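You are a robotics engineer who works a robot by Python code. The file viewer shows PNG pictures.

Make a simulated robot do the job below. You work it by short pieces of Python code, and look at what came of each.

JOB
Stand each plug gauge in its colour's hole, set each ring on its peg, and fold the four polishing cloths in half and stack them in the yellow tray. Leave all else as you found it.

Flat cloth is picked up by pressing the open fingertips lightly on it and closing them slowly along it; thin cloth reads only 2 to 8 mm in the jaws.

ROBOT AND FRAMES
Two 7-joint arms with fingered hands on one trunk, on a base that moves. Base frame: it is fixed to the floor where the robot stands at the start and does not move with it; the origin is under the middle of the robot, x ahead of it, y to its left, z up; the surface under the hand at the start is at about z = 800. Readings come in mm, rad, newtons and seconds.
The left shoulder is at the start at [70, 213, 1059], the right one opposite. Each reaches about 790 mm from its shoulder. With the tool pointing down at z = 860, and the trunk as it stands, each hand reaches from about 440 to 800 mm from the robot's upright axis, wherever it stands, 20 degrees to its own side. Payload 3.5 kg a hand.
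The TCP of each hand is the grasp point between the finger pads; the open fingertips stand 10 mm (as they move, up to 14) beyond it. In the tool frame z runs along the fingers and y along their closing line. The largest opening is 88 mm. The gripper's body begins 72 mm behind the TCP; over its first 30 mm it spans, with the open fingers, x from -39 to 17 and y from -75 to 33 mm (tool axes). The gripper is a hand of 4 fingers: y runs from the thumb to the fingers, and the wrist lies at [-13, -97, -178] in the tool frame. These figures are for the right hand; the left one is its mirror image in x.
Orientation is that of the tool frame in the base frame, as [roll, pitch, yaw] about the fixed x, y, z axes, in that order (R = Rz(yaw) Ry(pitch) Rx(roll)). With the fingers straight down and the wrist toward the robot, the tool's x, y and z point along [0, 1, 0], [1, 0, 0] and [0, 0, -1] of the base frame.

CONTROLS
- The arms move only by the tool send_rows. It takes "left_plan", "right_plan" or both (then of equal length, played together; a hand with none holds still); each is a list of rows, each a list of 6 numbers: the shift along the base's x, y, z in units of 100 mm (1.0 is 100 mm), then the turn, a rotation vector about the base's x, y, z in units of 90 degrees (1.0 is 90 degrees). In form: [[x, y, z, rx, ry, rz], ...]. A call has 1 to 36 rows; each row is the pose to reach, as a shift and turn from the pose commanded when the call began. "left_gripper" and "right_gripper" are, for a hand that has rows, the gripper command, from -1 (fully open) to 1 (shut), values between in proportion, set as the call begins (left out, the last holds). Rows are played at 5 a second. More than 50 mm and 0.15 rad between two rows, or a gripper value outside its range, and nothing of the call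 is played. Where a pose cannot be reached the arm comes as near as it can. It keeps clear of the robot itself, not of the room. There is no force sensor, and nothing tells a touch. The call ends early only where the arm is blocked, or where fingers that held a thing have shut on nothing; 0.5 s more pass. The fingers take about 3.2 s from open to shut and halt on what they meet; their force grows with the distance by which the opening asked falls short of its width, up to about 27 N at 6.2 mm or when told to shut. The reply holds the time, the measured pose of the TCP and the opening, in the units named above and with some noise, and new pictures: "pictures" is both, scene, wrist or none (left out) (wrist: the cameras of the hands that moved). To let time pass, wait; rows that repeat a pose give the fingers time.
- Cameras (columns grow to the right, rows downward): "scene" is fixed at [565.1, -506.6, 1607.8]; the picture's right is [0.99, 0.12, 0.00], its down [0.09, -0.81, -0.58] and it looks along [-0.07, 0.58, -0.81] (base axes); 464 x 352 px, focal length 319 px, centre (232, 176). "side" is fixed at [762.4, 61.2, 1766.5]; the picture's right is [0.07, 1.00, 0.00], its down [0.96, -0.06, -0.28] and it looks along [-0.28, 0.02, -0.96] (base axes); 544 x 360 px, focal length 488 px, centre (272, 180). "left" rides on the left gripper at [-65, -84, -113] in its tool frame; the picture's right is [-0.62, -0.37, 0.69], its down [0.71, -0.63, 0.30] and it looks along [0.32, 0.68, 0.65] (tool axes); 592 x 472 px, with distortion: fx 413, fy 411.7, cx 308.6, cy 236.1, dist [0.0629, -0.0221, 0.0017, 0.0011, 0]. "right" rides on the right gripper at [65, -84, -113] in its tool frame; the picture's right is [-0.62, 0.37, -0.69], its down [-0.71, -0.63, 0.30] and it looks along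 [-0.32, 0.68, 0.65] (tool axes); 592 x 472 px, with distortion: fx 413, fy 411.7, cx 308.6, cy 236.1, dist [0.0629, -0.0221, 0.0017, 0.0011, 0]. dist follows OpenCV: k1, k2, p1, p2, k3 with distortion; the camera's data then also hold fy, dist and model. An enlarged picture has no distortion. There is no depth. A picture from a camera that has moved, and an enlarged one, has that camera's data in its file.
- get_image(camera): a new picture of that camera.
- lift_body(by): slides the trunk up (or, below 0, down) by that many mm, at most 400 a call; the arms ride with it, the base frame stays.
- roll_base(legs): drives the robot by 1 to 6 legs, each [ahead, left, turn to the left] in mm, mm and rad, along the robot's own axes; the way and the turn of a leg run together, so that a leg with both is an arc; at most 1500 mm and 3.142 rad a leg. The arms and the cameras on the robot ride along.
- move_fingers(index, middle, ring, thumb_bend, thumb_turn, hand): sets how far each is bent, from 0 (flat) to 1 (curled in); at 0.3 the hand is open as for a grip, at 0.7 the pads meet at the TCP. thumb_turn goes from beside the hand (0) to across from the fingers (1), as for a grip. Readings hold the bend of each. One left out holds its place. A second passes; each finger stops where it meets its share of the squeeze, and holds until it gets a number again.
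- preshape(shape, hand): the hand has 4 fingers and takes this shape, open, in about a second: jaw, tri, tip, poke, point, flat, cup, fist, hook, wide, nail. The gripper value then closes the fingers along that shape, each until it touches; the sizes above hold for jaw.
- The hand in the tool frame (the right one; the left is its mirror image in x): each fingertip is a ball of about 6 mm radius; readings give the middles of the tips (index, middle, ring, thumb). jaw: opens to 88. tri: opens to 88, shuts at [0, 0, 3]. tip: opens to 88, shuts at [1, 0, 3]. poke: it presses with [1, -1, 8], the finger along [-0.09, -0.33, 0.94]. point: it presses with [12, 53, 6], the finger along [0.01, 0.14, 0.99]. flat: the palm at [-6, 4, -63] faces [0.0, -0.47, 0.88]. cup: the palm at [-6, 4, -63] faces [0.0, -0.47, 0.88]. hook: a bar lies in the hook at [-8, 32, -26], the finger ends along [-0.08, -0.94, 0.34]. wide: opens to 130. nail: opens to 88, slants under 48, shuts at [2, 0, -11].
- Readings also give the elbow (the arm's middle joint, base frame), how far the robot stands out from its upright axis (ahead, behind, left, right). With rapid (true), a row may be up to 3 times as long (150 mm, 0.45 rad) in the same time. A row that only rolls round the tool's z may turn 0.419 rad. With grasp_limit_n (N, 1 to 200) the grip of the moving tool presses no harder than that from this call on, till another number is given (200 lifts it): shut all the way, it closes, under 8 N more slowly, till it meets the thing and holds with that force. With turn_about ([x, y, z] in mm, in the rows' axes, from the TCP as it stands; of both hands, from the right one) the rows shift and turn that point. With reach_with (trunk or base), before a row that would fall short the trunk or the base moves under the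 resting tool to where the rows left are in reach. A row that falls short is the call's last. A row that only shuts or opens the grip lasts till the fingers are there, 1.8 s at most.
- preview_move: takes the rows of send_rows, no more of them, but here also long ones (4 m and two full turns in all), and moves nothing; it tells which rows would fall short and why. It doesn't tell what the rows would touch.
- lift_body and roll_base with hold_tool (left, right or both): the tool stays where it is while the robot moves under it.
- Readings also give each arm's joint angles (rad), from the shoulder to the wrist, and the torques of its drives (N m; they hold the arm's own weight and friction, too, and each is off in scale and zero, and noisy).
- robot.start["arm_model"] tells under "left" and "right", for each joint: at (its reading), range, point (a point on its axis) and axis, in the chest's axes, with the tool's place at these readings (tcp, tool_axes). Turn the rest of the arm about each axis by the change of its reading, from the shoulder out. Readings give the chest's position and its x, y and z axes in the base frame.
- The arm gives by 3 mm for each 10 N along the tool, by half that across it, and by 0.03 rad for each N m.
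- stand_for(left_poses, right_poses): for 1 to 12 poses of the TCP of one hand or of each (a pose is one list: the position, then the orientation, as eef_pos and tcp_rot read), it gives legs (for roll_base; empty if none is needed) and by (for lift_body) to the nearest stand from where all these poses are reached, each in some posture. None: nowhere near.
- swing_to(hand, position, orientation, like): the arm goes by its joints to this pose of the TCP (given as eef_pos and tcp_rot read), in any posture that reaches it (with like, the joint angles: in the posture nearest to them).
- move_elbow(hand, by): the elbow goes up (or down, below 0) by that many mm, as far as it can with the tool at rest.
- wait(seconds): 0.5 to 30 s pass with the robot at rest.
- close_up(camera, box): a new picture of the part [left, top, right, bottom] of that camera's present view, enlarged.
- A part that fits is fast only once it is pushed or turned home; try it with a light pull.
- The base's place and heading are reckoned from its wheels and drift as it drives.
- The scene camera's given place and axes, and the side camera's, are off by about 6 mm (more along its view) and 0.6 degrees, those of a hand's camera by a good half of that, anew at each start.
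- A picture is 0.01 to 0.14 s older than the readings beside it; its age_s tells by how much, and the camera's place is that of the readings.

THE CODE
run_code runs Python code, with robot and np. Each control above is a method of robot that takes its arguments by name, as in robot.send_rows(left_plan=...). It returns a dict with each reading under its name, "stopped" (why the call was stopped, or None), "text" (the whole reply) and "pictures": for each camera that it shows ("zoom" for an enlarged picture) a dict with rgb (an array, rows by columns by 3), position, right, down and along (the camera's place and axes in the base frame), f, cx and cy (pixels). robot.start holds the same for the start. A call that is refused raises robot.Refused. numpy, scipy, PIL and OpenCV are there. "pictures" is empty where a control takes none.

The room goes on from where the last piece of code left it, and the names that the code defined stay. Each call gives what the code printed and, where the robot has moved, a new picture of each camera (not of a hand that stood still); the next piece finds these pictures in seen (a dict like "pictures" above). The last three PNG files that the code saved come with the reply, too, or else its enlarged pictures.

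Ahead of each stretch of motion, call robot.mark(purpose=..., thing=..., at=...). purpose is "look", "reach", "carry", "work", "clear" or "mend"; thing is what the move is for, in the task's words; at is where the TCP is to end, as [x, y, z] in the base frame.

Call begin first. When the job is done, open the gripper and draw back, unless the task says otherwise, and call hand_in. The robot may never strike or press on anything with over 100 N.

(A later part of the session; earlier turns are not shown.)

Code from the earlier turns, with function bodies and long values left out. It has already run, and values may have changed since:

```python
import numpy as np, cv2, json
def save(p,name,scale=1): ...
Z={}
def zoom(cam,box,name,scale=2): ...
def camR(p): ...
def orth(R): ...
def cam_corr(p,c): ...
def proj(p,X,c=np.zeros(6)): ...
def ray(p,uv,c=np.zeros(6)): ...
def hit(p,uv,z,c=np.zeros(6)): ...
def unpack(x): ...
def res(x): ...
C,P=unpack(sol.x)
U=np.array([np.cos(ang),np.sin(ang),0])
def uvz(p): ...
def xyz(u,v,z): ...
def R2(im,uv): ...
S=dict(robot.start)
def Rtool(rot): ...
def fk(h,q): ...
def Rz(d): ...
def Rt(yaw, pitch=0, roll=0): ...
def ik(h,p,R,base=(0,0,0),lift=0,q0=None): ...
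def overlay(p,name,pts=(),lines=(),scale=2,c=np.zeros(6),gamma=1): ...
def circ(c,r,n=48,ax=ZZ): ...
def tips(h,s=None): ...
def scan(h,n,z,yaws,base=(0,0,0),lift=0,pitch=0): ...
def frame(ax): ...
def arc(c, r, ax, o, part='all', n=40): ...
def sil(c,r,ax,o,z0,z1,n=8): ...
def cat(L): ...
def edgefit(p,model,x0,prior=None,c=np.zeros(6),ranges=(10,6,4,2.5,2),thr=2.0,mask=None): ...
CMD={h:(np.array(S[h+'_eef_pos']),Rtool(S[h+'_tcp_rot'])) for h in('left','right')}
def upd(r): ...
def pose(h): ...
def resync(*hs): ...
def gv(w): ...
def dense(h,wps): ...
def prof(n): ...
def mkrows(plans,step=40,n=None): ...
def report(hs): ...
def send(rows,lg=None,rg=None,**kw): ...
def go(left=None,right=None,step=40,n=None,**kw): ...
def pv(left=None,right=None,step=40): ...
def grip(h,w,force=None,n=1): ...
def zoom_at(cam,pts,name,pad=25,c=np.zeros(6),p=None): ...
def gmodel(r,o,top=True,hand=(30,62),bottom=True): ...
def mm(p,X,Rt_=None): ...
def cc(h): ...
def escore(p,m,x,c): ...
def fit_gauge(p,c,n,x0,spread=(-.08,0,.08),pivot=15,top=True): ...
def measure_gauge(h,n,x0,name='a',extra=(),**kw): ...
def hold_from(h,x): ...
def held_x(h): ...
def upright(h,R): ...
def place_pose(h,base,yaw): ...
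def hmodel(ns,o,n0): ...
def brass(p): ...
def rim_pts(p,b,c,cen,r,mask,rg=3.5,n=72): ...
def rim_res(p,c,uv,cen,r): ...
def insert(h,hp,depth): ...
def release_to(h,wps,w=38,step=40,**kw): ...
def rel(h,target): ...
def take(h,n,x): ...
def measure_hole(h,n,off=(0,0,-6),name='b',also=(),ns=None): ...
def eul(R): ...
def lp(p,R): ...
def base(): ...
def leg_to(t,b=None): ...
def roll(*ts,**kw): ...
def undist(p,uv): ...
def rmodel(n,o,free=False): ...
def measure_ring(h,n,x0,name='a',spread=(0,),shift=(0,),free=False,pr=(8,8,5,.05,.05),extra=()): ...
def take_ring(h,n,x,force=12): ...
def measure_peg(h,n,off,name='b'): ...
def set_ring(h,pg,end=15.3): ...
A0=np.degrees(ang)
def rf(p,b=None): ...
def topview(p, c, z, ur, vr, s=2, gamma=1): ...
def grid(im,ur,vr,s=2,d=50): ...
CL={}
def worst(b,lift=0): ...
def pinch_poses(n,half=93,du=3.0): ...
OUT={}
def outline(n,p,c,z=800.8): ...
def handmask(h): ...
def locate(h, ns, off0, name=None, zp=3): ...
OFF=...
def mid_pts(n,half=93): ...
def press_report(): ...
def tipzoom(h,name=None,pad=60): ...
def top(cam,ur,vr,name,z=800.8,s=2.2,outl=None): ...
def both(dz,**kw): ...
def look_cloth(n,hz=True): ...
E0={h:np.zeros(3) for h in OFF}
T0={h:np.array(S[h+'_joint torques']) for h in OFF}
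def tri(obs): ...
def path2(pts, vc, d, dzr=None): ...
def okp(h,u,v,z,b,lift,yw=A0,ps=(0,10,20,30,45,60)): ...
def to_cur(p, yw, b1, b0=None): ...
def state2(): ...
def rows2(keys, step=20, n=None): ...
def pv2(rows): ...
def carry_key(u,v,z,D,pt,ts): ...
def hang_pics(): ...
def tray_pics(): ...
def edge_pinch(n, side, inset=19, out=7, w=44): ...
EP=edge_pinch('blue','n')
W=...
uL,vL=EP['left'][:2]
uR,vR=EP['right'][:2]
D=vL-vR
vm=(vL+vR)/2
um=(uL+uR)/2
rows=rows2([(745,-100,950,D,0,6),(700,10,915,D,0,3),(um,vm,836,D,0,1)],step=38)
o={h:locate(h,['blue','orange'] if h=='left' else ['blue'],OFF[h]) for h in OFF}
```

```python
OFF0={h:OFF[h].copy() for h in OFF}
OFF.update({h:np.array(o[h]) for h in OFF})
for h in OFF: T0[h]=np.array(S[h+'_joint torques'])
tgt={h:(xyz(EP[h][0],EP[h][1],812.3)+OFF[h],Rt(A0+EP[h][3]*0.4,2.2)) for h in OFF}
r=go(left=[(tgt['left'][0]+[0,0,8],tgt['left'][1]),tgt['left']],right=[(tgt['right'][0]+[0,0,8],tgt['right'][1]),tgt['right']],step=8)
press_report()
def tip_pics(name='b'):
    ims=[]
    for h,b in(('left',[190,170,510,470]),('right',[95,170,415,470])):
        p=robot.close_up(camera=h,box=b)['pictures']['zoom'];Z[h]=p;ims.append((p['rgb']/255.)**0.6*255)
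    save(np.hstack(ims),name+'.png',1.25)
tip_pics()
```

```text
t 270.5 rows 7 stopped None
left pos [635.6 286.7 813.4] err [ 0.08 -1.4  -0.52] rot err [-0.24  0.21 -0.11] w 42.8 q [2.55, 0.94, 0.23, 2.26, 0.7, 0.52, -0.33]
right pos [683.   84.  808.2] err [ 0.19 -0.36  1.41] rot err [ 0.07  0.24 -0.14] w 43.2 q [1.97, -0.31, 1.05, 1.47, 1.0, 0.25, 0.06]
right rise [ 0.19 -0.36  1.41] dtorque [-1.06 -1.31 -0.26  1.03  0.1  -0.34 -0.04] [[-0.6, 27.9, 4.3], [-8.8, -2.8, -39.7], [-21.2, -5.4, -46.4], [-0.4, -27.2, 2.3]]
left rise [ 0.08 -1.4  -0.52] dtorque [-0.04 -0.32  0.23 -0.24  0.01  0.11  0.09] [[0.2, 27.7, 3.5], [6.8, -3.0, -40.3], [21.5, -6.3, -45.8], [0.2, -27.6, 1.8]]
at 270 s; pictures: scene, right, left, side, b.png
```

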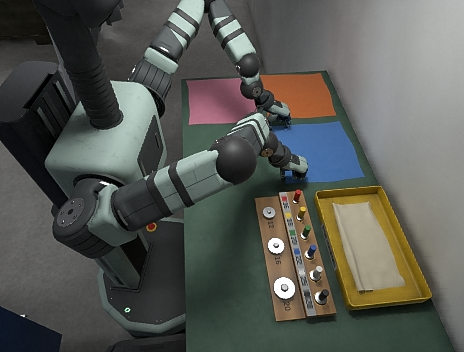

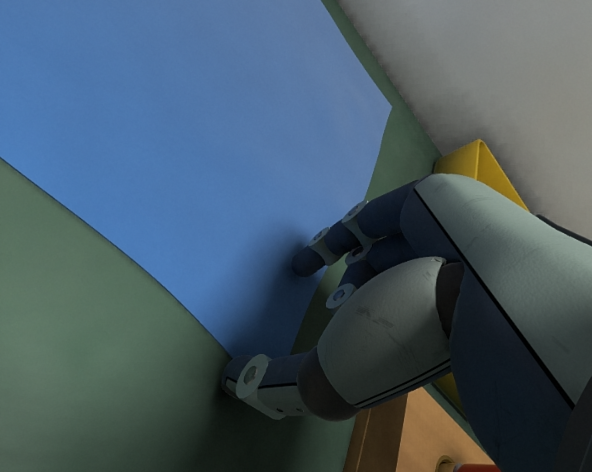

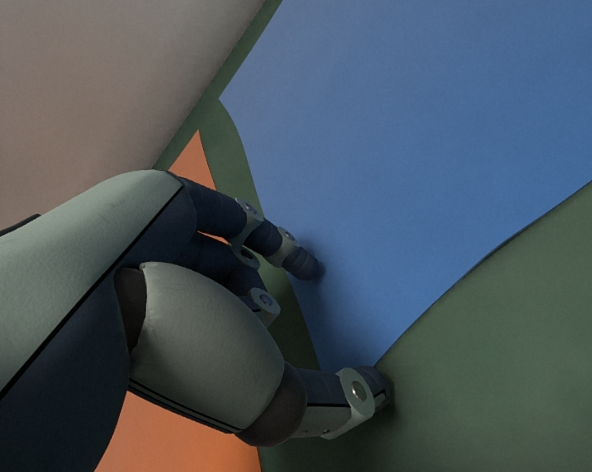

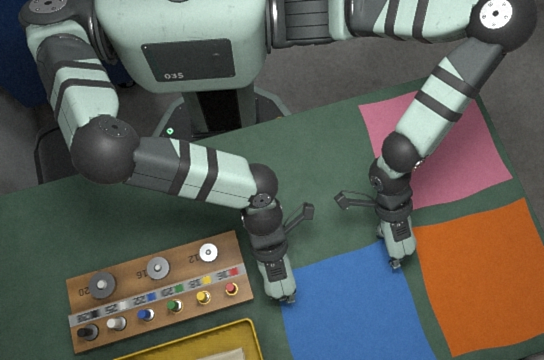

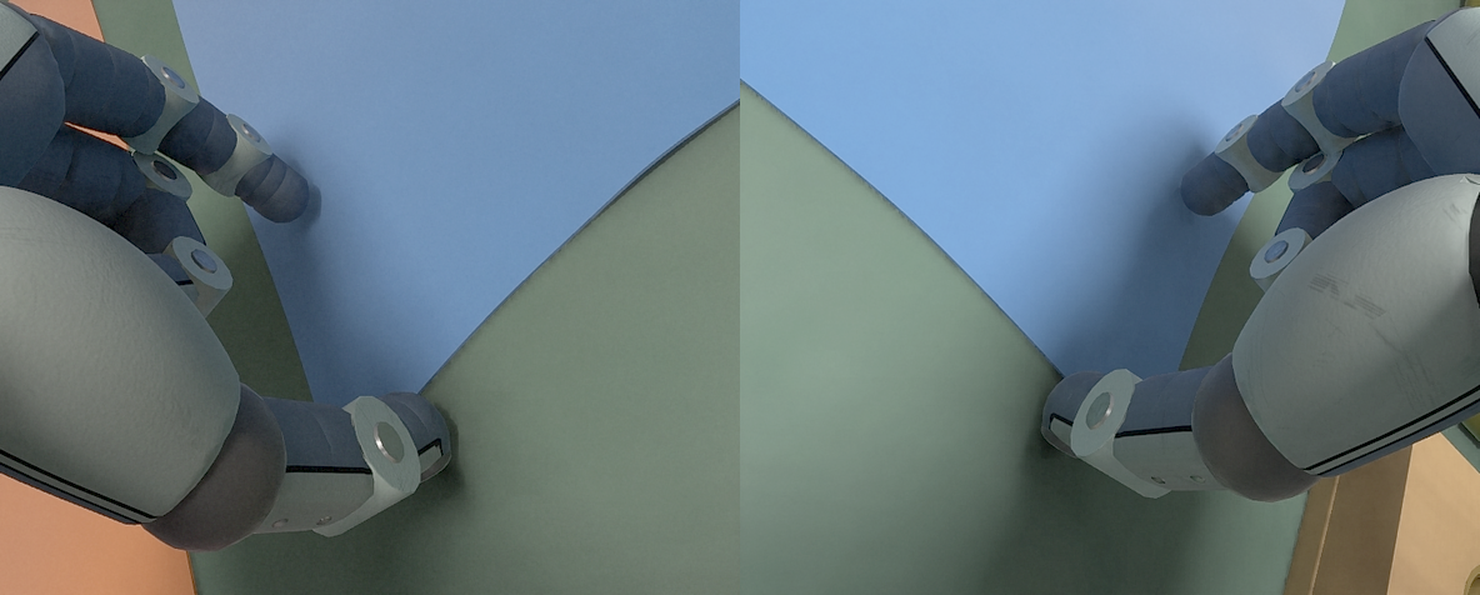

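```python
locate('left',['blue','orange'],OFF['left']);locate('right',['blue'],OFF['right'])
r=send({'left':np.array([[0,0,-0.022,0,0,0]])})
press_report()
tip_pics()
```

```text
left world offset [ 3.   -3.88  0.92] (u,v) [ 2.06 -4.45] rot [-0.1, -0.23, -0.34] (63, 193, 0.21)
right world offset [ 0.27 -2.48 -5.89] (u,v) [-0.29 -2.48] rot [0.01, -0.06, -0.02] (48, 79, 0.26)
t 270.8 rows 1 stopped None
left pos [636.  287.4 812.9] err [ 0.48 -0.7   1.18] rot err [-0.23  0.16 -0.17] w 43.2 q [2.54, 0.95, 0.23, 2.26, 0.69, 0.52, -0.34]
right rise [ 0.19 -0.46  1.41] dtorque [-1.34 -1.83 -0.56  0.93  0.09 -0.1   0.01] [[-0.6, 27.9, 4.3], [-8.8, -2.8, -39.7], [-21.2, -5.4, -46.4], [-0.4, -27.2, 2.3]]
left rise [ 0.48 -0.7   1.18] dtorque [-1.35 -0.05 -0.71  0.08  0.2  -0.28 -0.02] [[0.2, 27.7, 3.5], [6.8, -3.0, -40.3], [21.5, -6.3, -45.8], [0.2, -27.6, 1.8]]
at 271 s; pictures: scene, side, lh.png, rh.png, b.png
```

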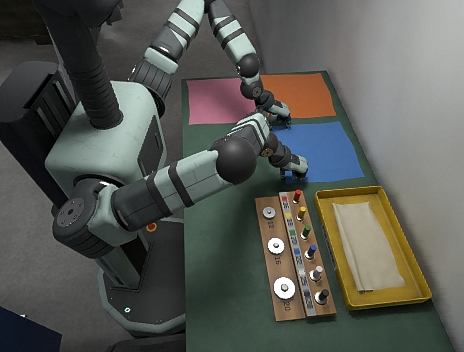

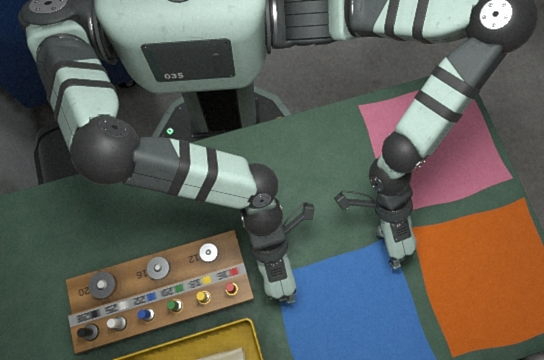

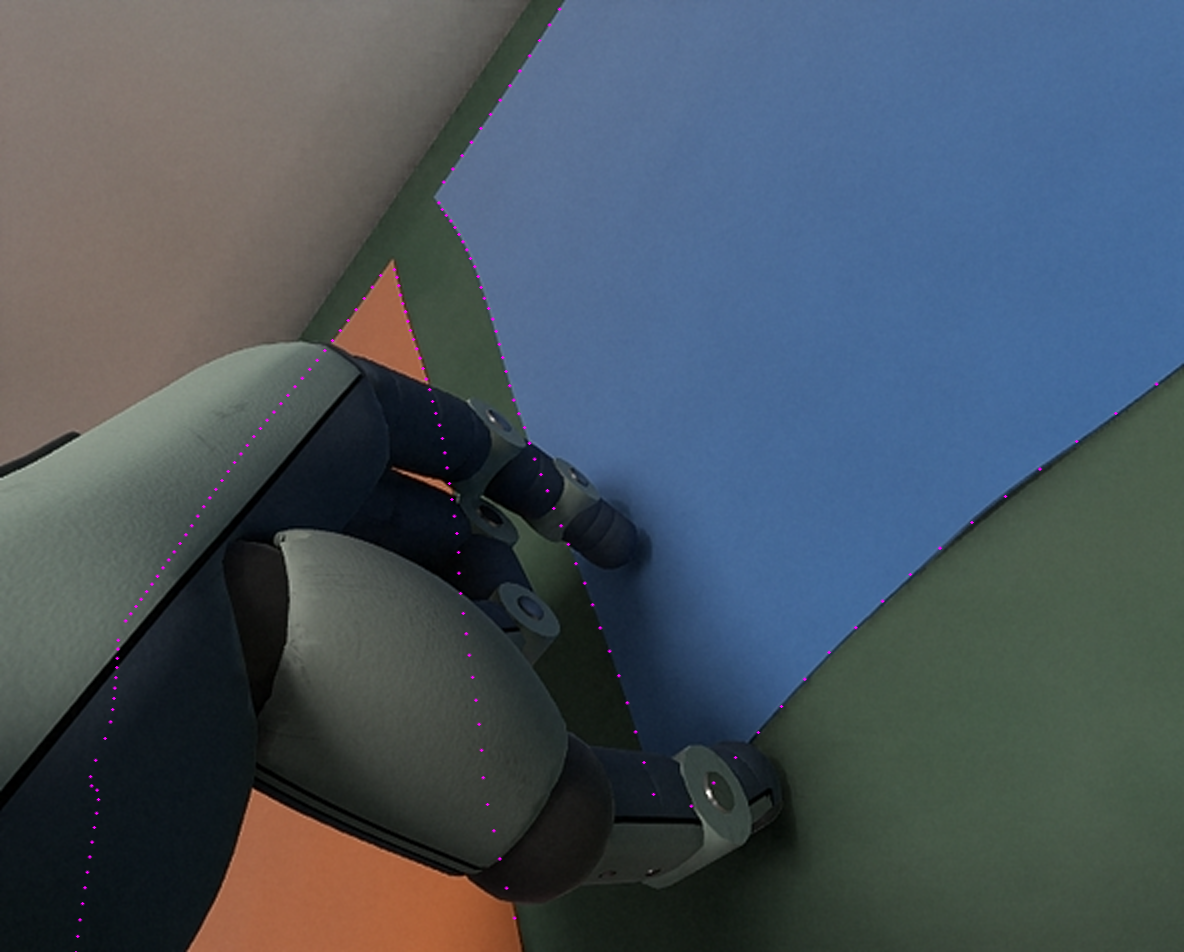

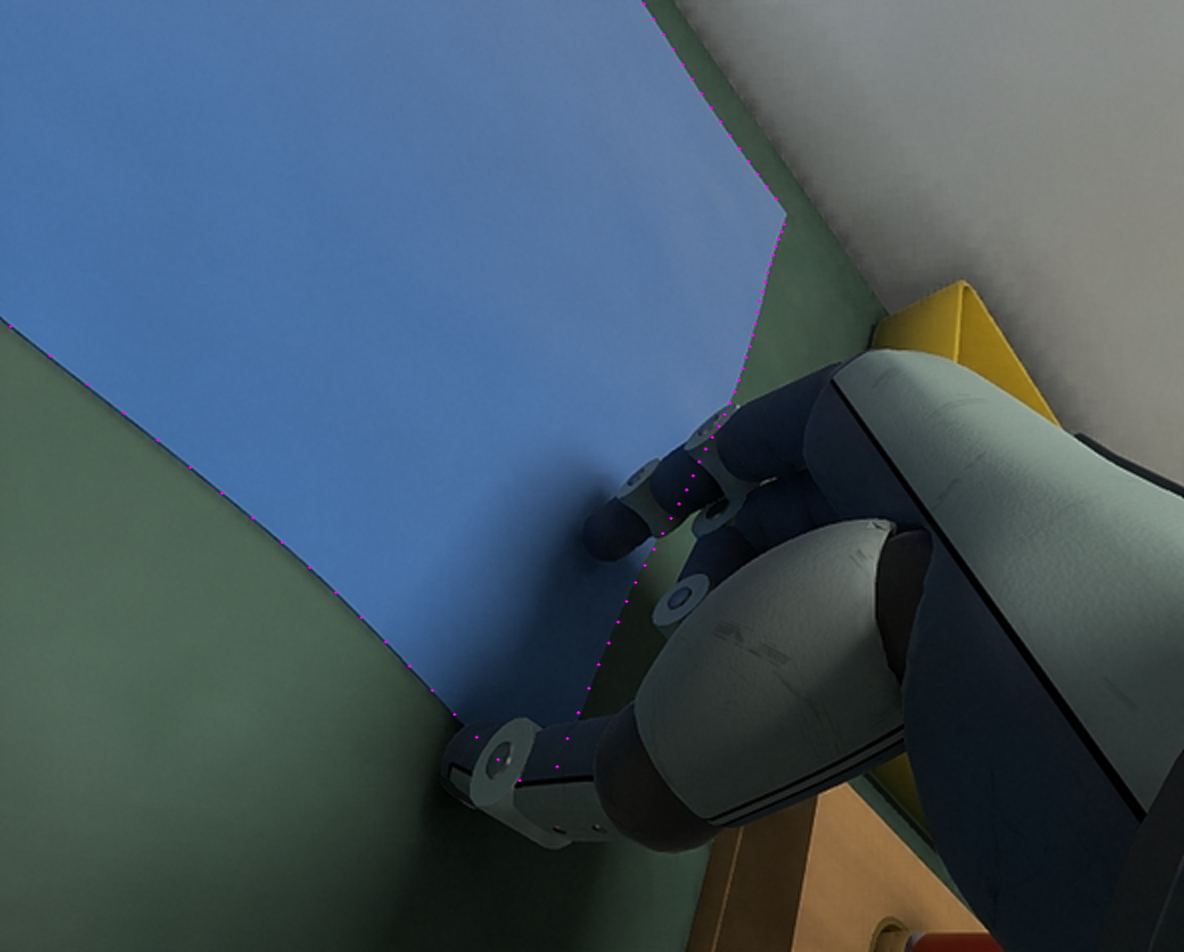

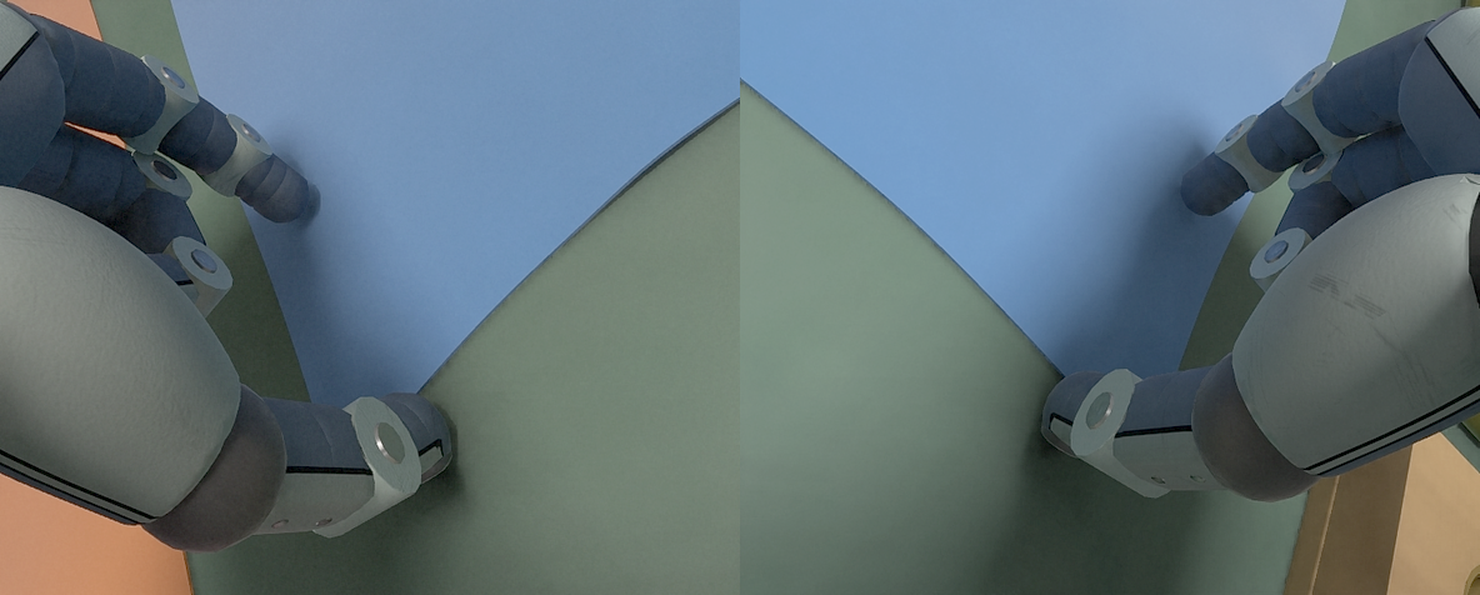

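```python
r=send({h:np.zeros((3,6)) for h in OFF},lg=28,rg=28,grasp_limit_n=7)
press_report()
tip_pics()
```

```text
t 272.9 rows 3 stopped None
right pos [684.2  83.8 807.8] err [ 1.39 -0.56  1.01] rot err [ 0.11  0.01 -0.14] w 25.4 q [1.97, -0.31, 1.05, 1.47, 1.0, 0.25, 0.06]
left pos [637.4 287.2 813.3] err [ 1.88 -0.9   1.58] rot err [-0.25  0.03 -0.11] w 27.2 q [2.55, 0.94, 0.23, 2.26, 0.69, 0.52, -0.34]
right rise [ 1.39 -0.56  1.01] dtorque [-1.01 -1.5  -0.05  1.7   0.2  -0.56 -0.04] [[0.2, 20.5, 3.6], [-6.6, -3.6, -39.8], [-20.6, -5.6, -46.2], [-0.4, -20.2, 1.8]]
left rise [ 1.88 -0.9   1.58] dtorque [-1.57  0.18 -1.04  0.94  0.43 -0.57  0.02] [[0.4, 20.2, 3.4], [7.3, -3.8, -39.9], [21.5, -6.3, -45.8], [0.0, -19.8, 2.5]]
at 273 s; pictures: scene, right, left, side, b.png
```

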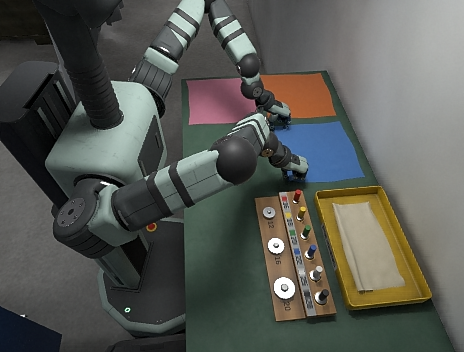

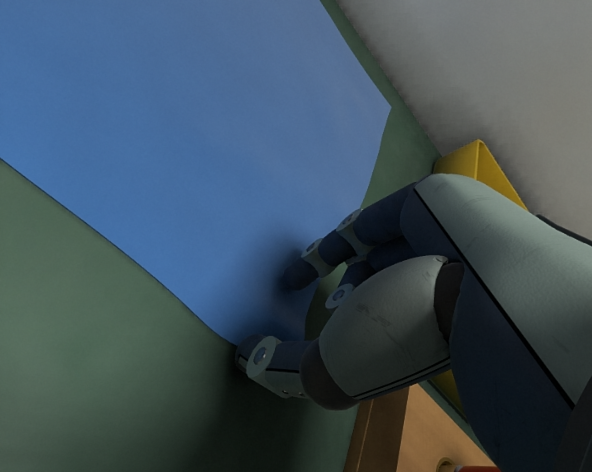

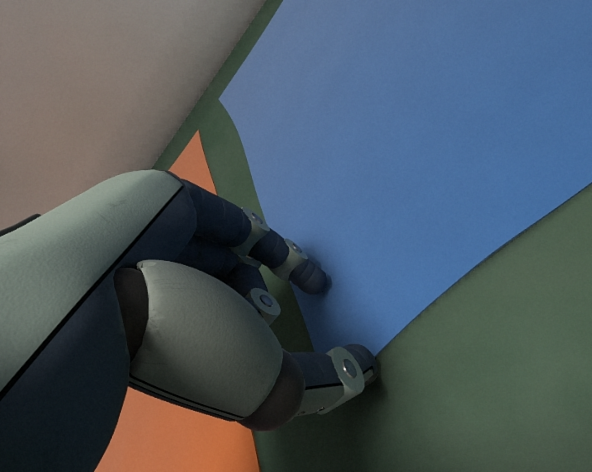

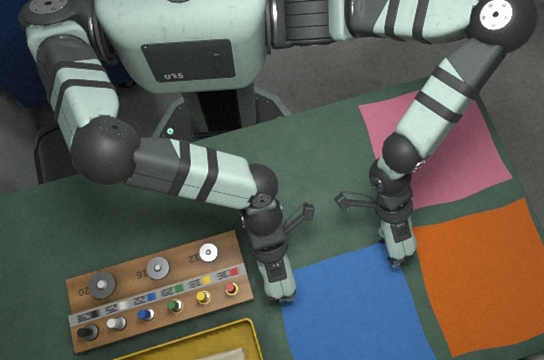

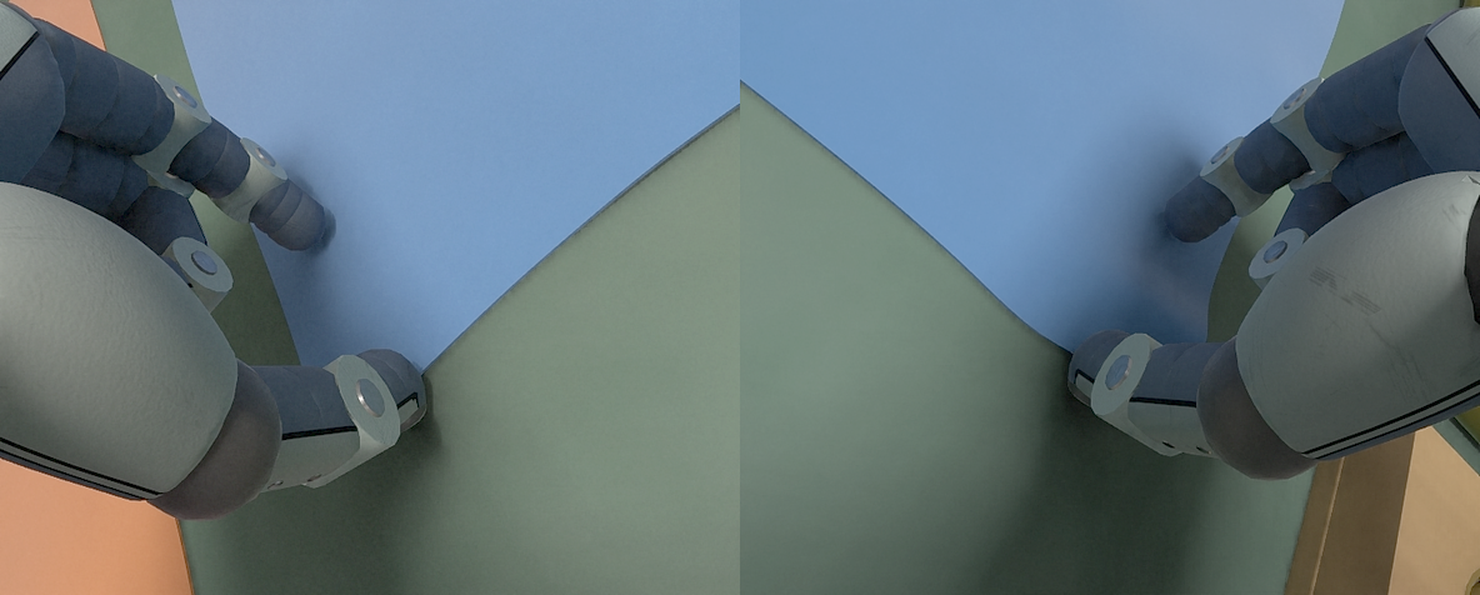

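```python
top('side',(630,900),(-130,200),'tv',outl='blue',s=3)
p=robot.close_up(camera='left',box=[240,220,480,440])['pictures']['zoom']
X=np.vstack([e for e in OUT['blue'].values()])+np.array([3,-3.9,0.9])
im=((p['rgb']/255.)**0.6*255).astype(np.uint8).copy()
for a in proj(p,X,cc('left')):
    if abs(a).max()<2000: cv2.circle(im,(int(a[0]),int(a[1])),2,(255,0,0),-1)
save(im,'l.png',1.6)
p=zoom_at('scene',tips('right')[[0,3]],'a',16,c=C['scene']);save((p['rgb']/255.)**0.6*255,'a.png',1.5)
```

```text
at 273 s; pictures: tv.png, l.png, a.png
```

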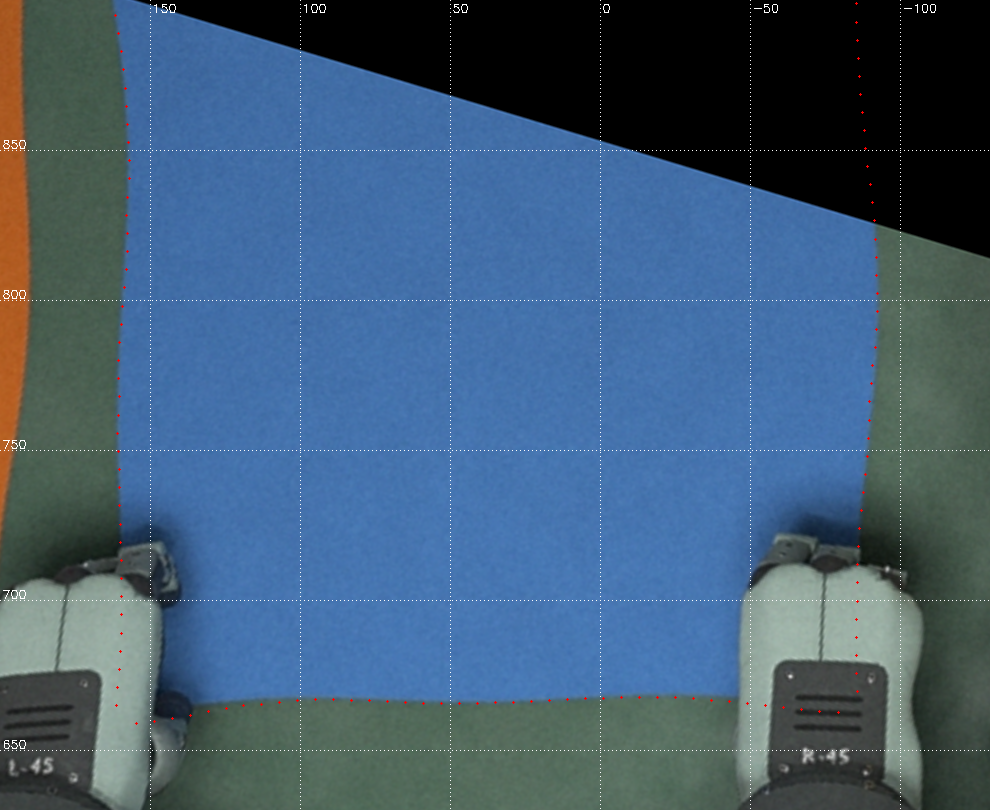

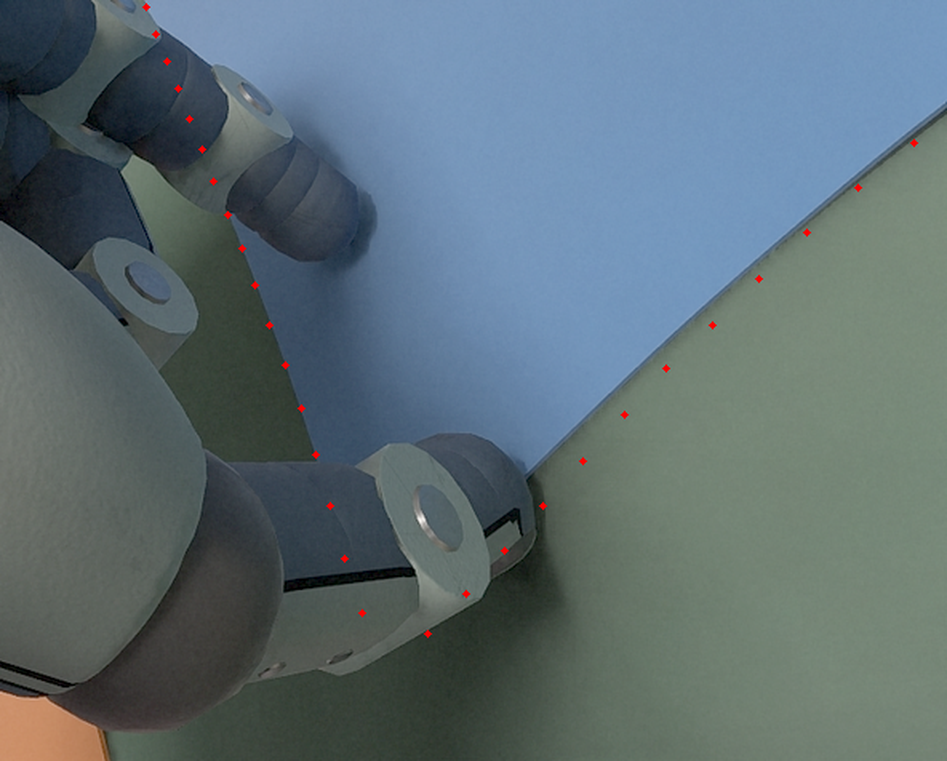

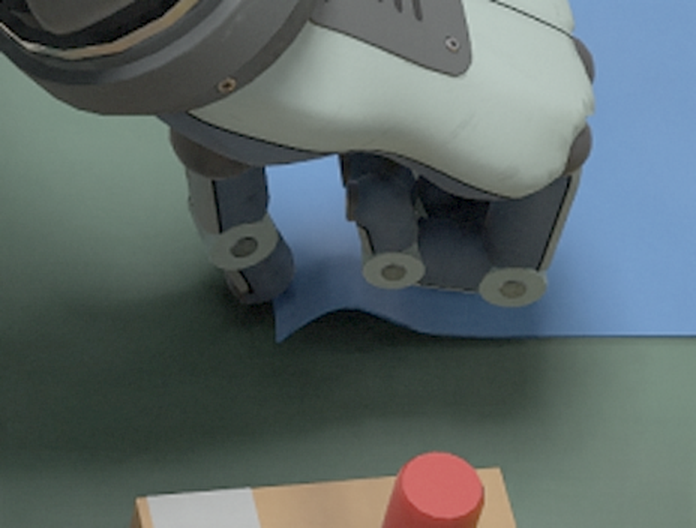

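```python
top('scene',(850,950),(-110,190),'tv',outl='blue',s=4)
```

```text
Traceback (most recent call last):
  File "code115", line 1, in <module>
    top('scene',(850,950),(-110,190),'tv',outl='blue',s=4)
    ~~~^^^^^^^^^^^^^^^^^^^^^^^^^^^^^^^^^^^^^^^^^^^^^^^^^^^
  File "code65", line 7, in top
    p=zoom_at(cam,[xyz(u,v,z) for u in ur for v in vr],name,2,c=C[cam]);im=grid(topview(p,C[cam],z,ur,vr,s),ur,vr,s)
                                                                           ~~~~^^^^^^^^^^^^^^^^^^^^^^^^^^^^^^^^^^^^^
  File "code60", line 11, in grid
    y=int((ur[1]-u)*s);im[y,::4]=255;cv2.putText(im,str(u),(2,y-2),0,0.4,(255,255,255),1)
                       ~~^^^^^^^
IndexError: index 400 is out of bounds for axis 0 with size 400
at 273 s; pictures: 638_zoom.png
```

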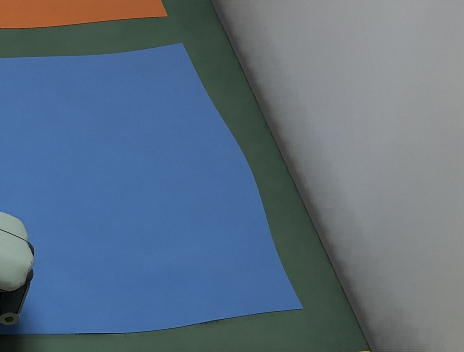

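```python
top('scene',(845,945),(-110,190),'tv',outl='blue',s=4)
```

```text
at 273 s; pictures: tv.png
```

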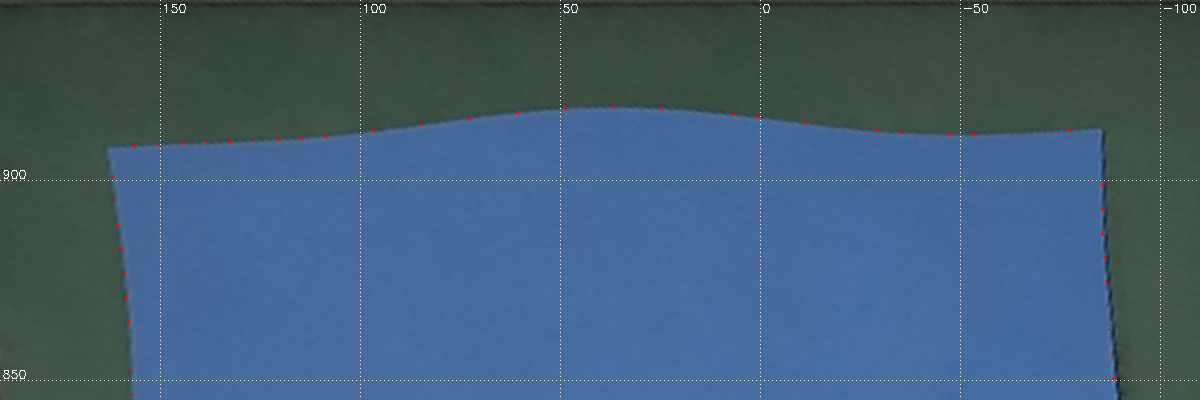

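```python
rows=np.array([np.r_[U*9*k/100+[0,0,0.006*k],0,0,0] for k in (0.15,0.4,0.65,0.85,1,1,1,1)])
r=send({h:rows for h in OFF},lg=0,rg=0,grasp_limit_n=7)
press_report()
tip_pics()
p=zoom_at('scene',tips('right')[[0,3]],'a',16,c=C['scene']);save((p['rgb']/255.)**0.6*255,'a.png',1.5)
```

```text
t 275.0 rows 8 stopped None
right pos [691.   86.9 808.1] err [-0.58  0.53  0.71] rot err [ 0.09  0.12 -0.02] w 0.0 q [1.96, -0.32, 1.04, 1.42, 0.99, 0.23, 0.03]
left pos [644.2 288.4 813.9] err [-0.1  -1.7   1.58] rot err [-0.39  0.29 -0.17] w 0.0 q [2.53, 0.93, 0.25, 2.22, 0.68, 0.5, -0.35]
right rise [-0.58  0.53  0.71] dtorque [ 0.2  -0.64 -0.84  0.77  0.53  0.12  0.03] [[3.2, -0.2, 2.1], [-6.7, -3.1, -42.0], [-21.1, -5.5, -49.7], [-1.2, -5.8, 4.3]]
left rise [-0.1  -1.7   1.58] dtorque [-0.95  0.08 -1.03 -0.55  0.53  0.21  0.03] [[-2.1, -1.4, 1.6], [7.4, -2.1, -42.3], [20.6, -6.0, -49.7], [1.1, -7.6, 3.7]]
at 276 s; pictures: scene, right, left, side, b.png, a.png
```

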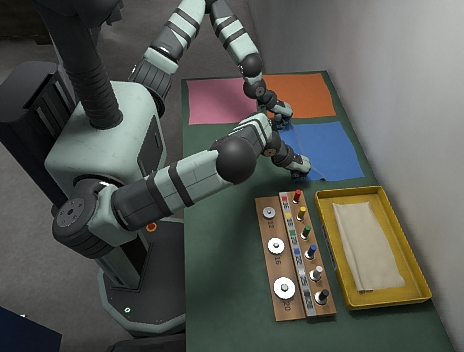

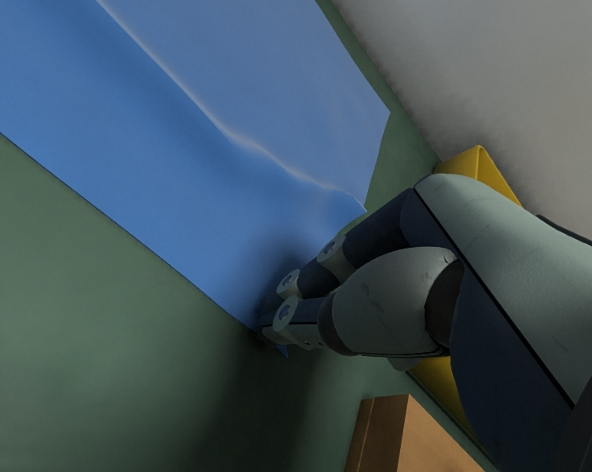

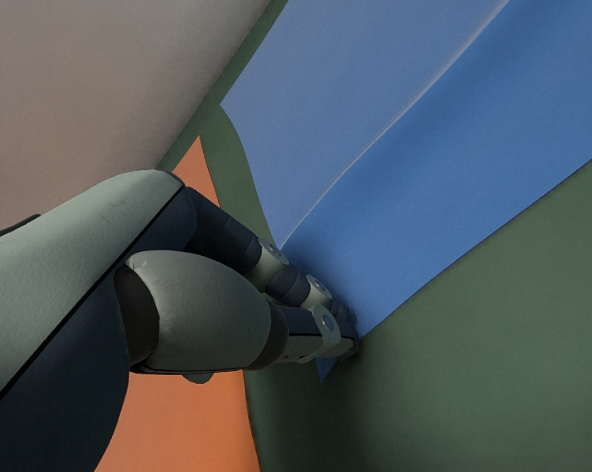

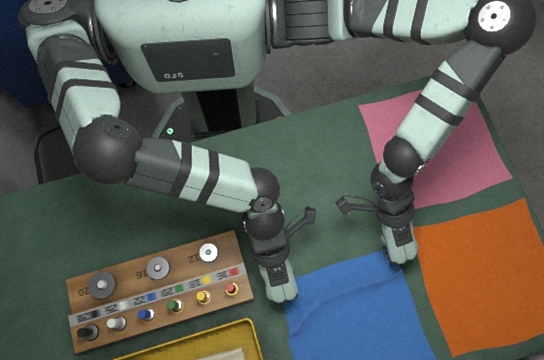

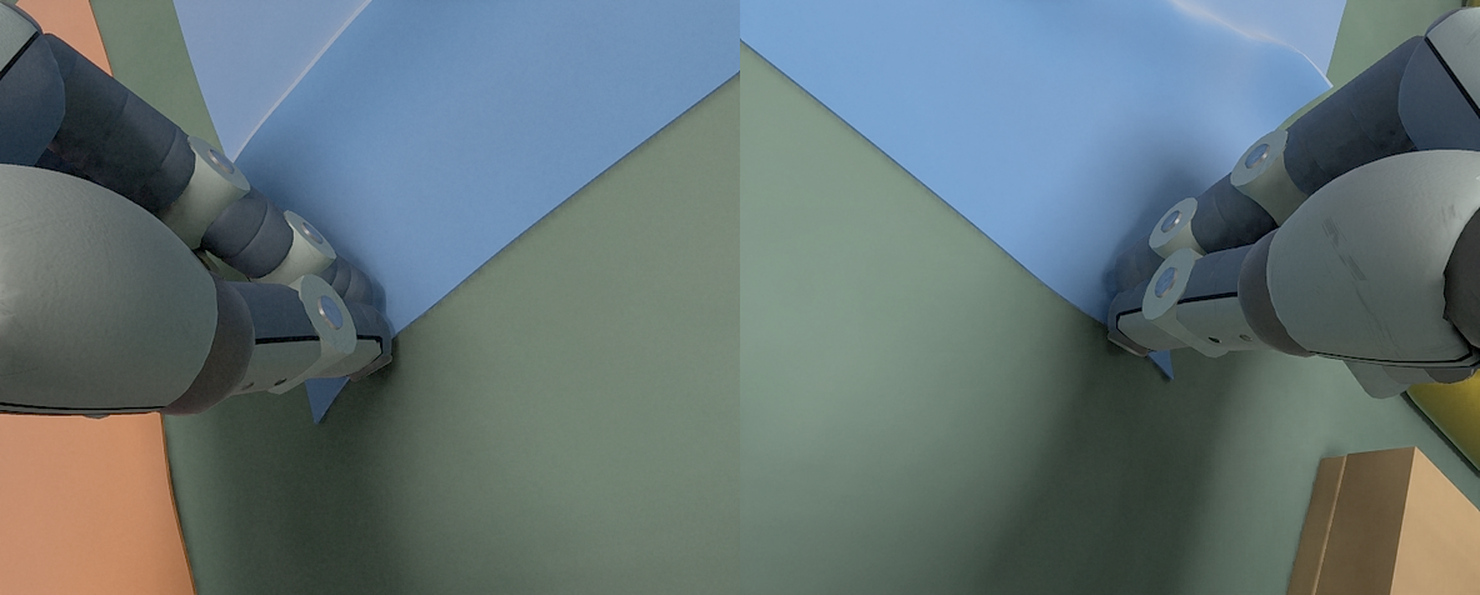

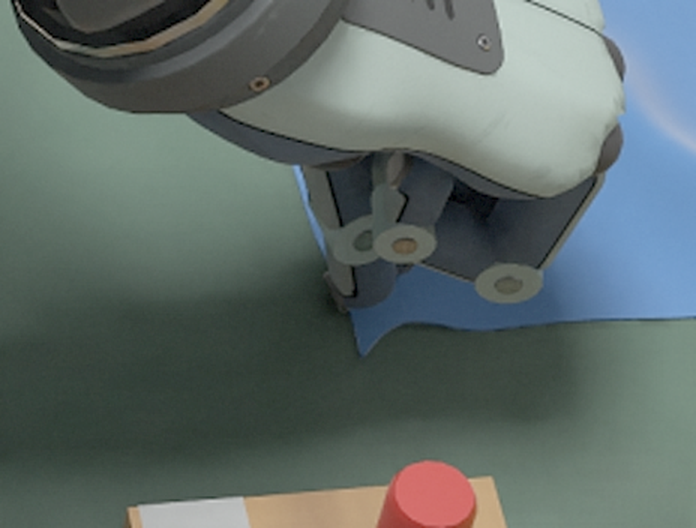

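```python
OFF['left']=np.array([3,-3.9,0.9]);OFF['right']=np.array([0.3,-2.5,-5.9])
robot.mark(purpose='mend',thing='blue polishing cloth',at=list(xyz(700,-68,812)))
PT={'left':0.4,'right':0.25}
r=go(**{h:[CMD[h][0]+[0,0,9],(xyz(698,EP[h][1],824)+OFF[h],Rt(A0,PT[h]))] for h in OFF},n=6,lg=48,rg=48)
for h in OFF: T0[h]=np.array(S[h+'_joint torques']);E0[h]=pose(h)[0]-CMD[h][0]
print(S['left_fingertips'],S['right_fingertips'])
tip_pics()
top('side',(630,900),(-130,200),'tv',outl='blue',s=3)
p=zoom_at('scene',tips('right')[[0,3]],'a',22,c=C['scene']);save((p['rgb']/255.)**0.6*255,'a.png',1.5)
```

```text
t 277.9 rows 6 stopped None
left pos [652.  290.1 824.9] err [ 0.44 -0.98  0.  ] rot err [-0.12 -0.   -0.09] w 47.5 q [2.58, 0.94, 0.24, 2.18, 0.67, 0.4, -0.45]
right pos [696.   86.7 817.9] err [ 0.15 -0.29 -0.2 ] rot err [-0.04  0.15 -0.21] w 48.6 q [1.98, -0.29, 1.05, 1.4, 0.96, 0.16, -0.04]
[[0.2, 30.3, 3.0], [7.4, -3.9, -38.5], [21.4, -5.5, -46.0], [0.3, -31.0, 3.0]] [[-0.8, 29.8, 3.4], [-7.0, -2.9, -40.3], [-21.2, -5.8, -45.7], [0.2, -30.6, 1.9]]
at 278 s; pictures: scene, right, left, side, b.png, tv.png, a.png
```

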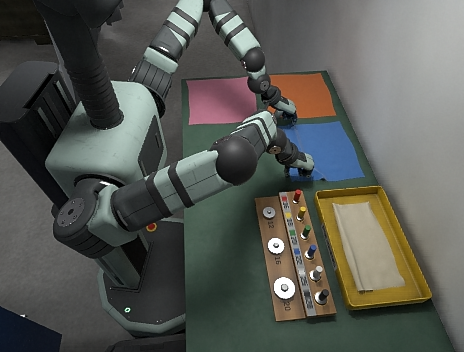

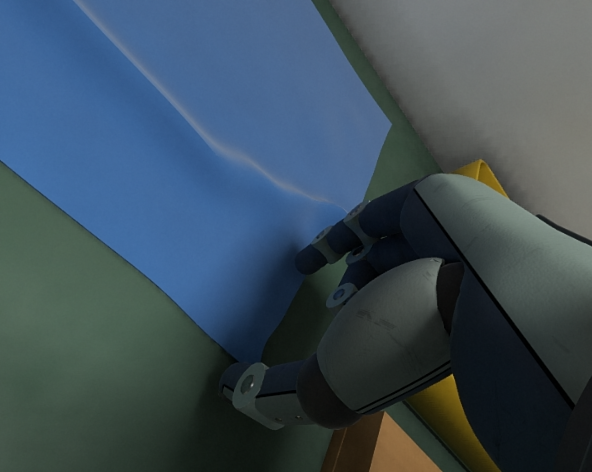

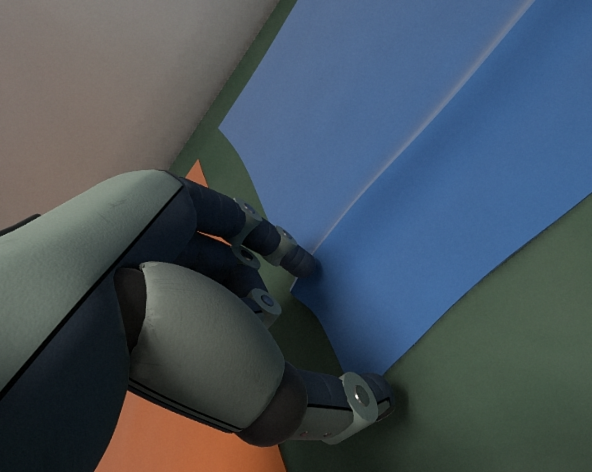

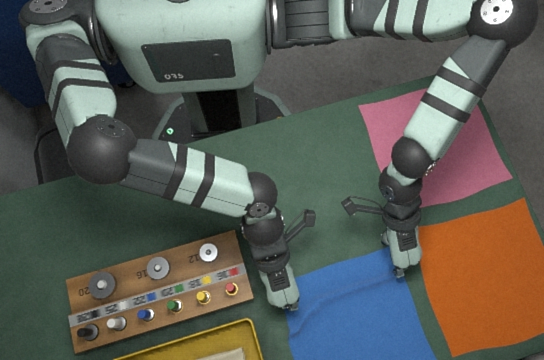

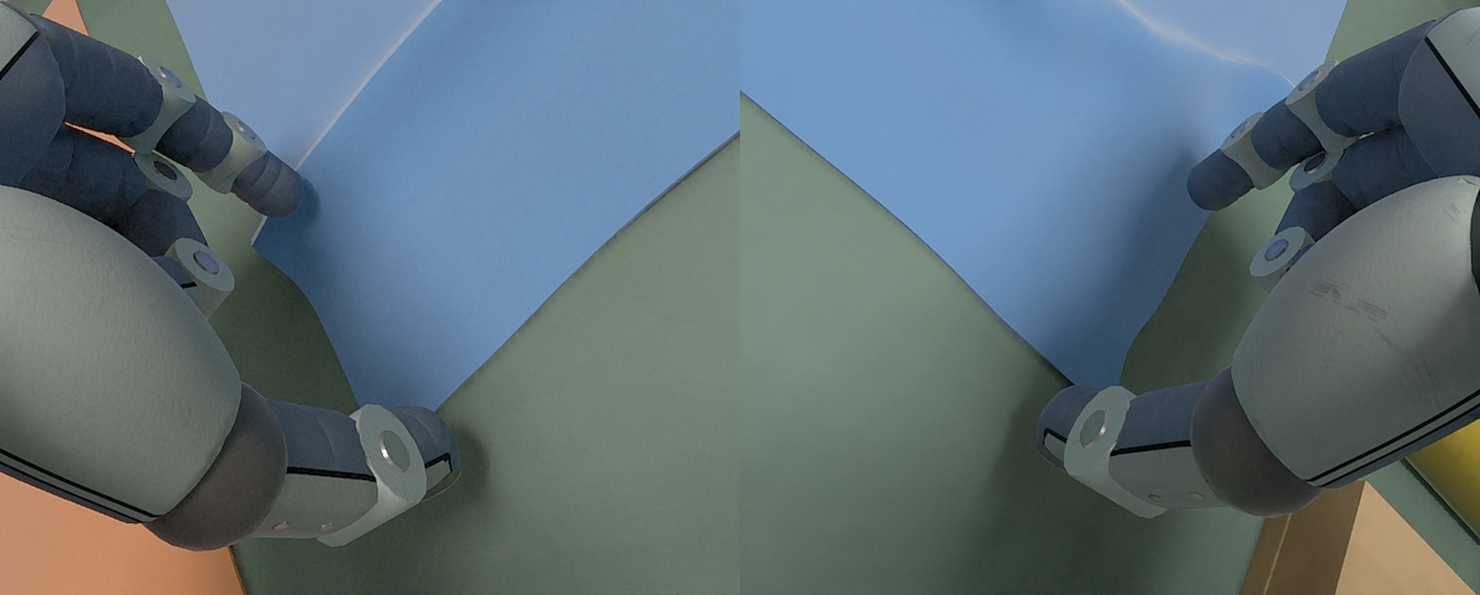

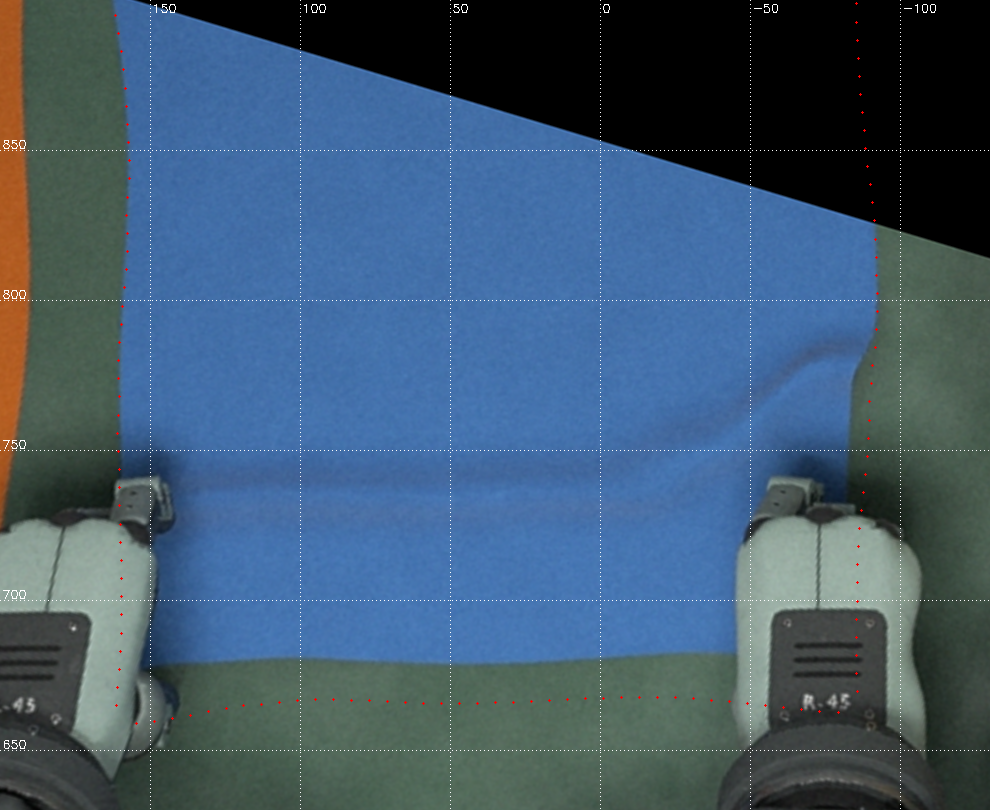

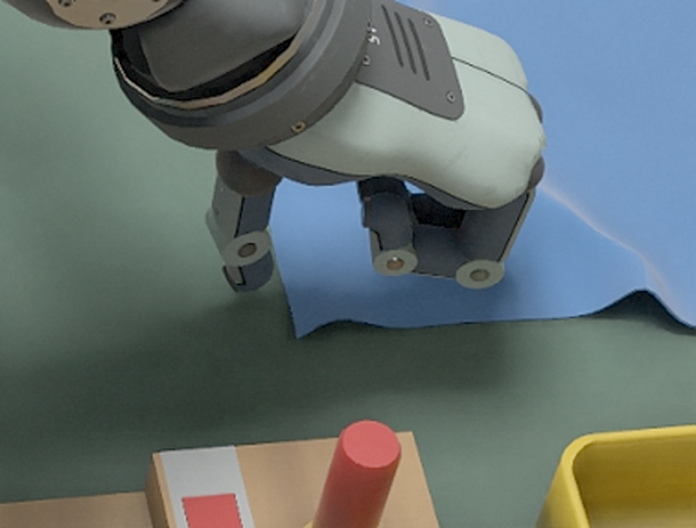

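```python
pl=xyz(698.5,142,800)+OFF['left'];pl[2]=813.2
pr=xyz(700,-63,800)+OFF['right'];pr[2]=808.5
r=go(left=[(pl,Rt(A0,PT['left']))],right=[(pr,Rt(A0,PT['right']))],n=4,lg=41,rg=41)
press_report()
tip_pics()
```

```text
t 279.2 rows 4 stopped None
left pos [652.9 289.1 813.2] err [ 0.63 -1.14  0.  ] rot err [-0.1  -0.06 -0.15] w 41.2 q [2.53, 0.94, 0.24, 2.17, 0.64, 0.43, -0.46]
right pos [696.9  91.9 808.2] err [ 0.17 -0.23 -0.3 ] rot err [-0.04  0.15 -0.21] w 39.5 q [1.96, -0.32, 1.03, 1.37, 0.95, 0.17, -0.05]
right rise [ 0.02  0.06 -0.1 ] dtorque [ 0.42 -0.59  0.13 -0.14  0.1  -0.1  -0.01] [[0.0, 25.7, 3.8], [-7.2, -2.2, -39.4], [-21.2, -5.8, -45.7], [0.1, -27.0, 2.9]]
left rise [ 0.19 -0.16  0.  ] dtorque [-0.36  0.24  0.08 -0.18  0.02 -0.05  0.05] [[0.2, 25.4, 2.9], [6.9, -3.3, -39.3], [21.4, -5.5, -46.0], [-0.3, -26.5, 3.4]]
at 279 s; pictures: scene, right, left, side, b.png
```

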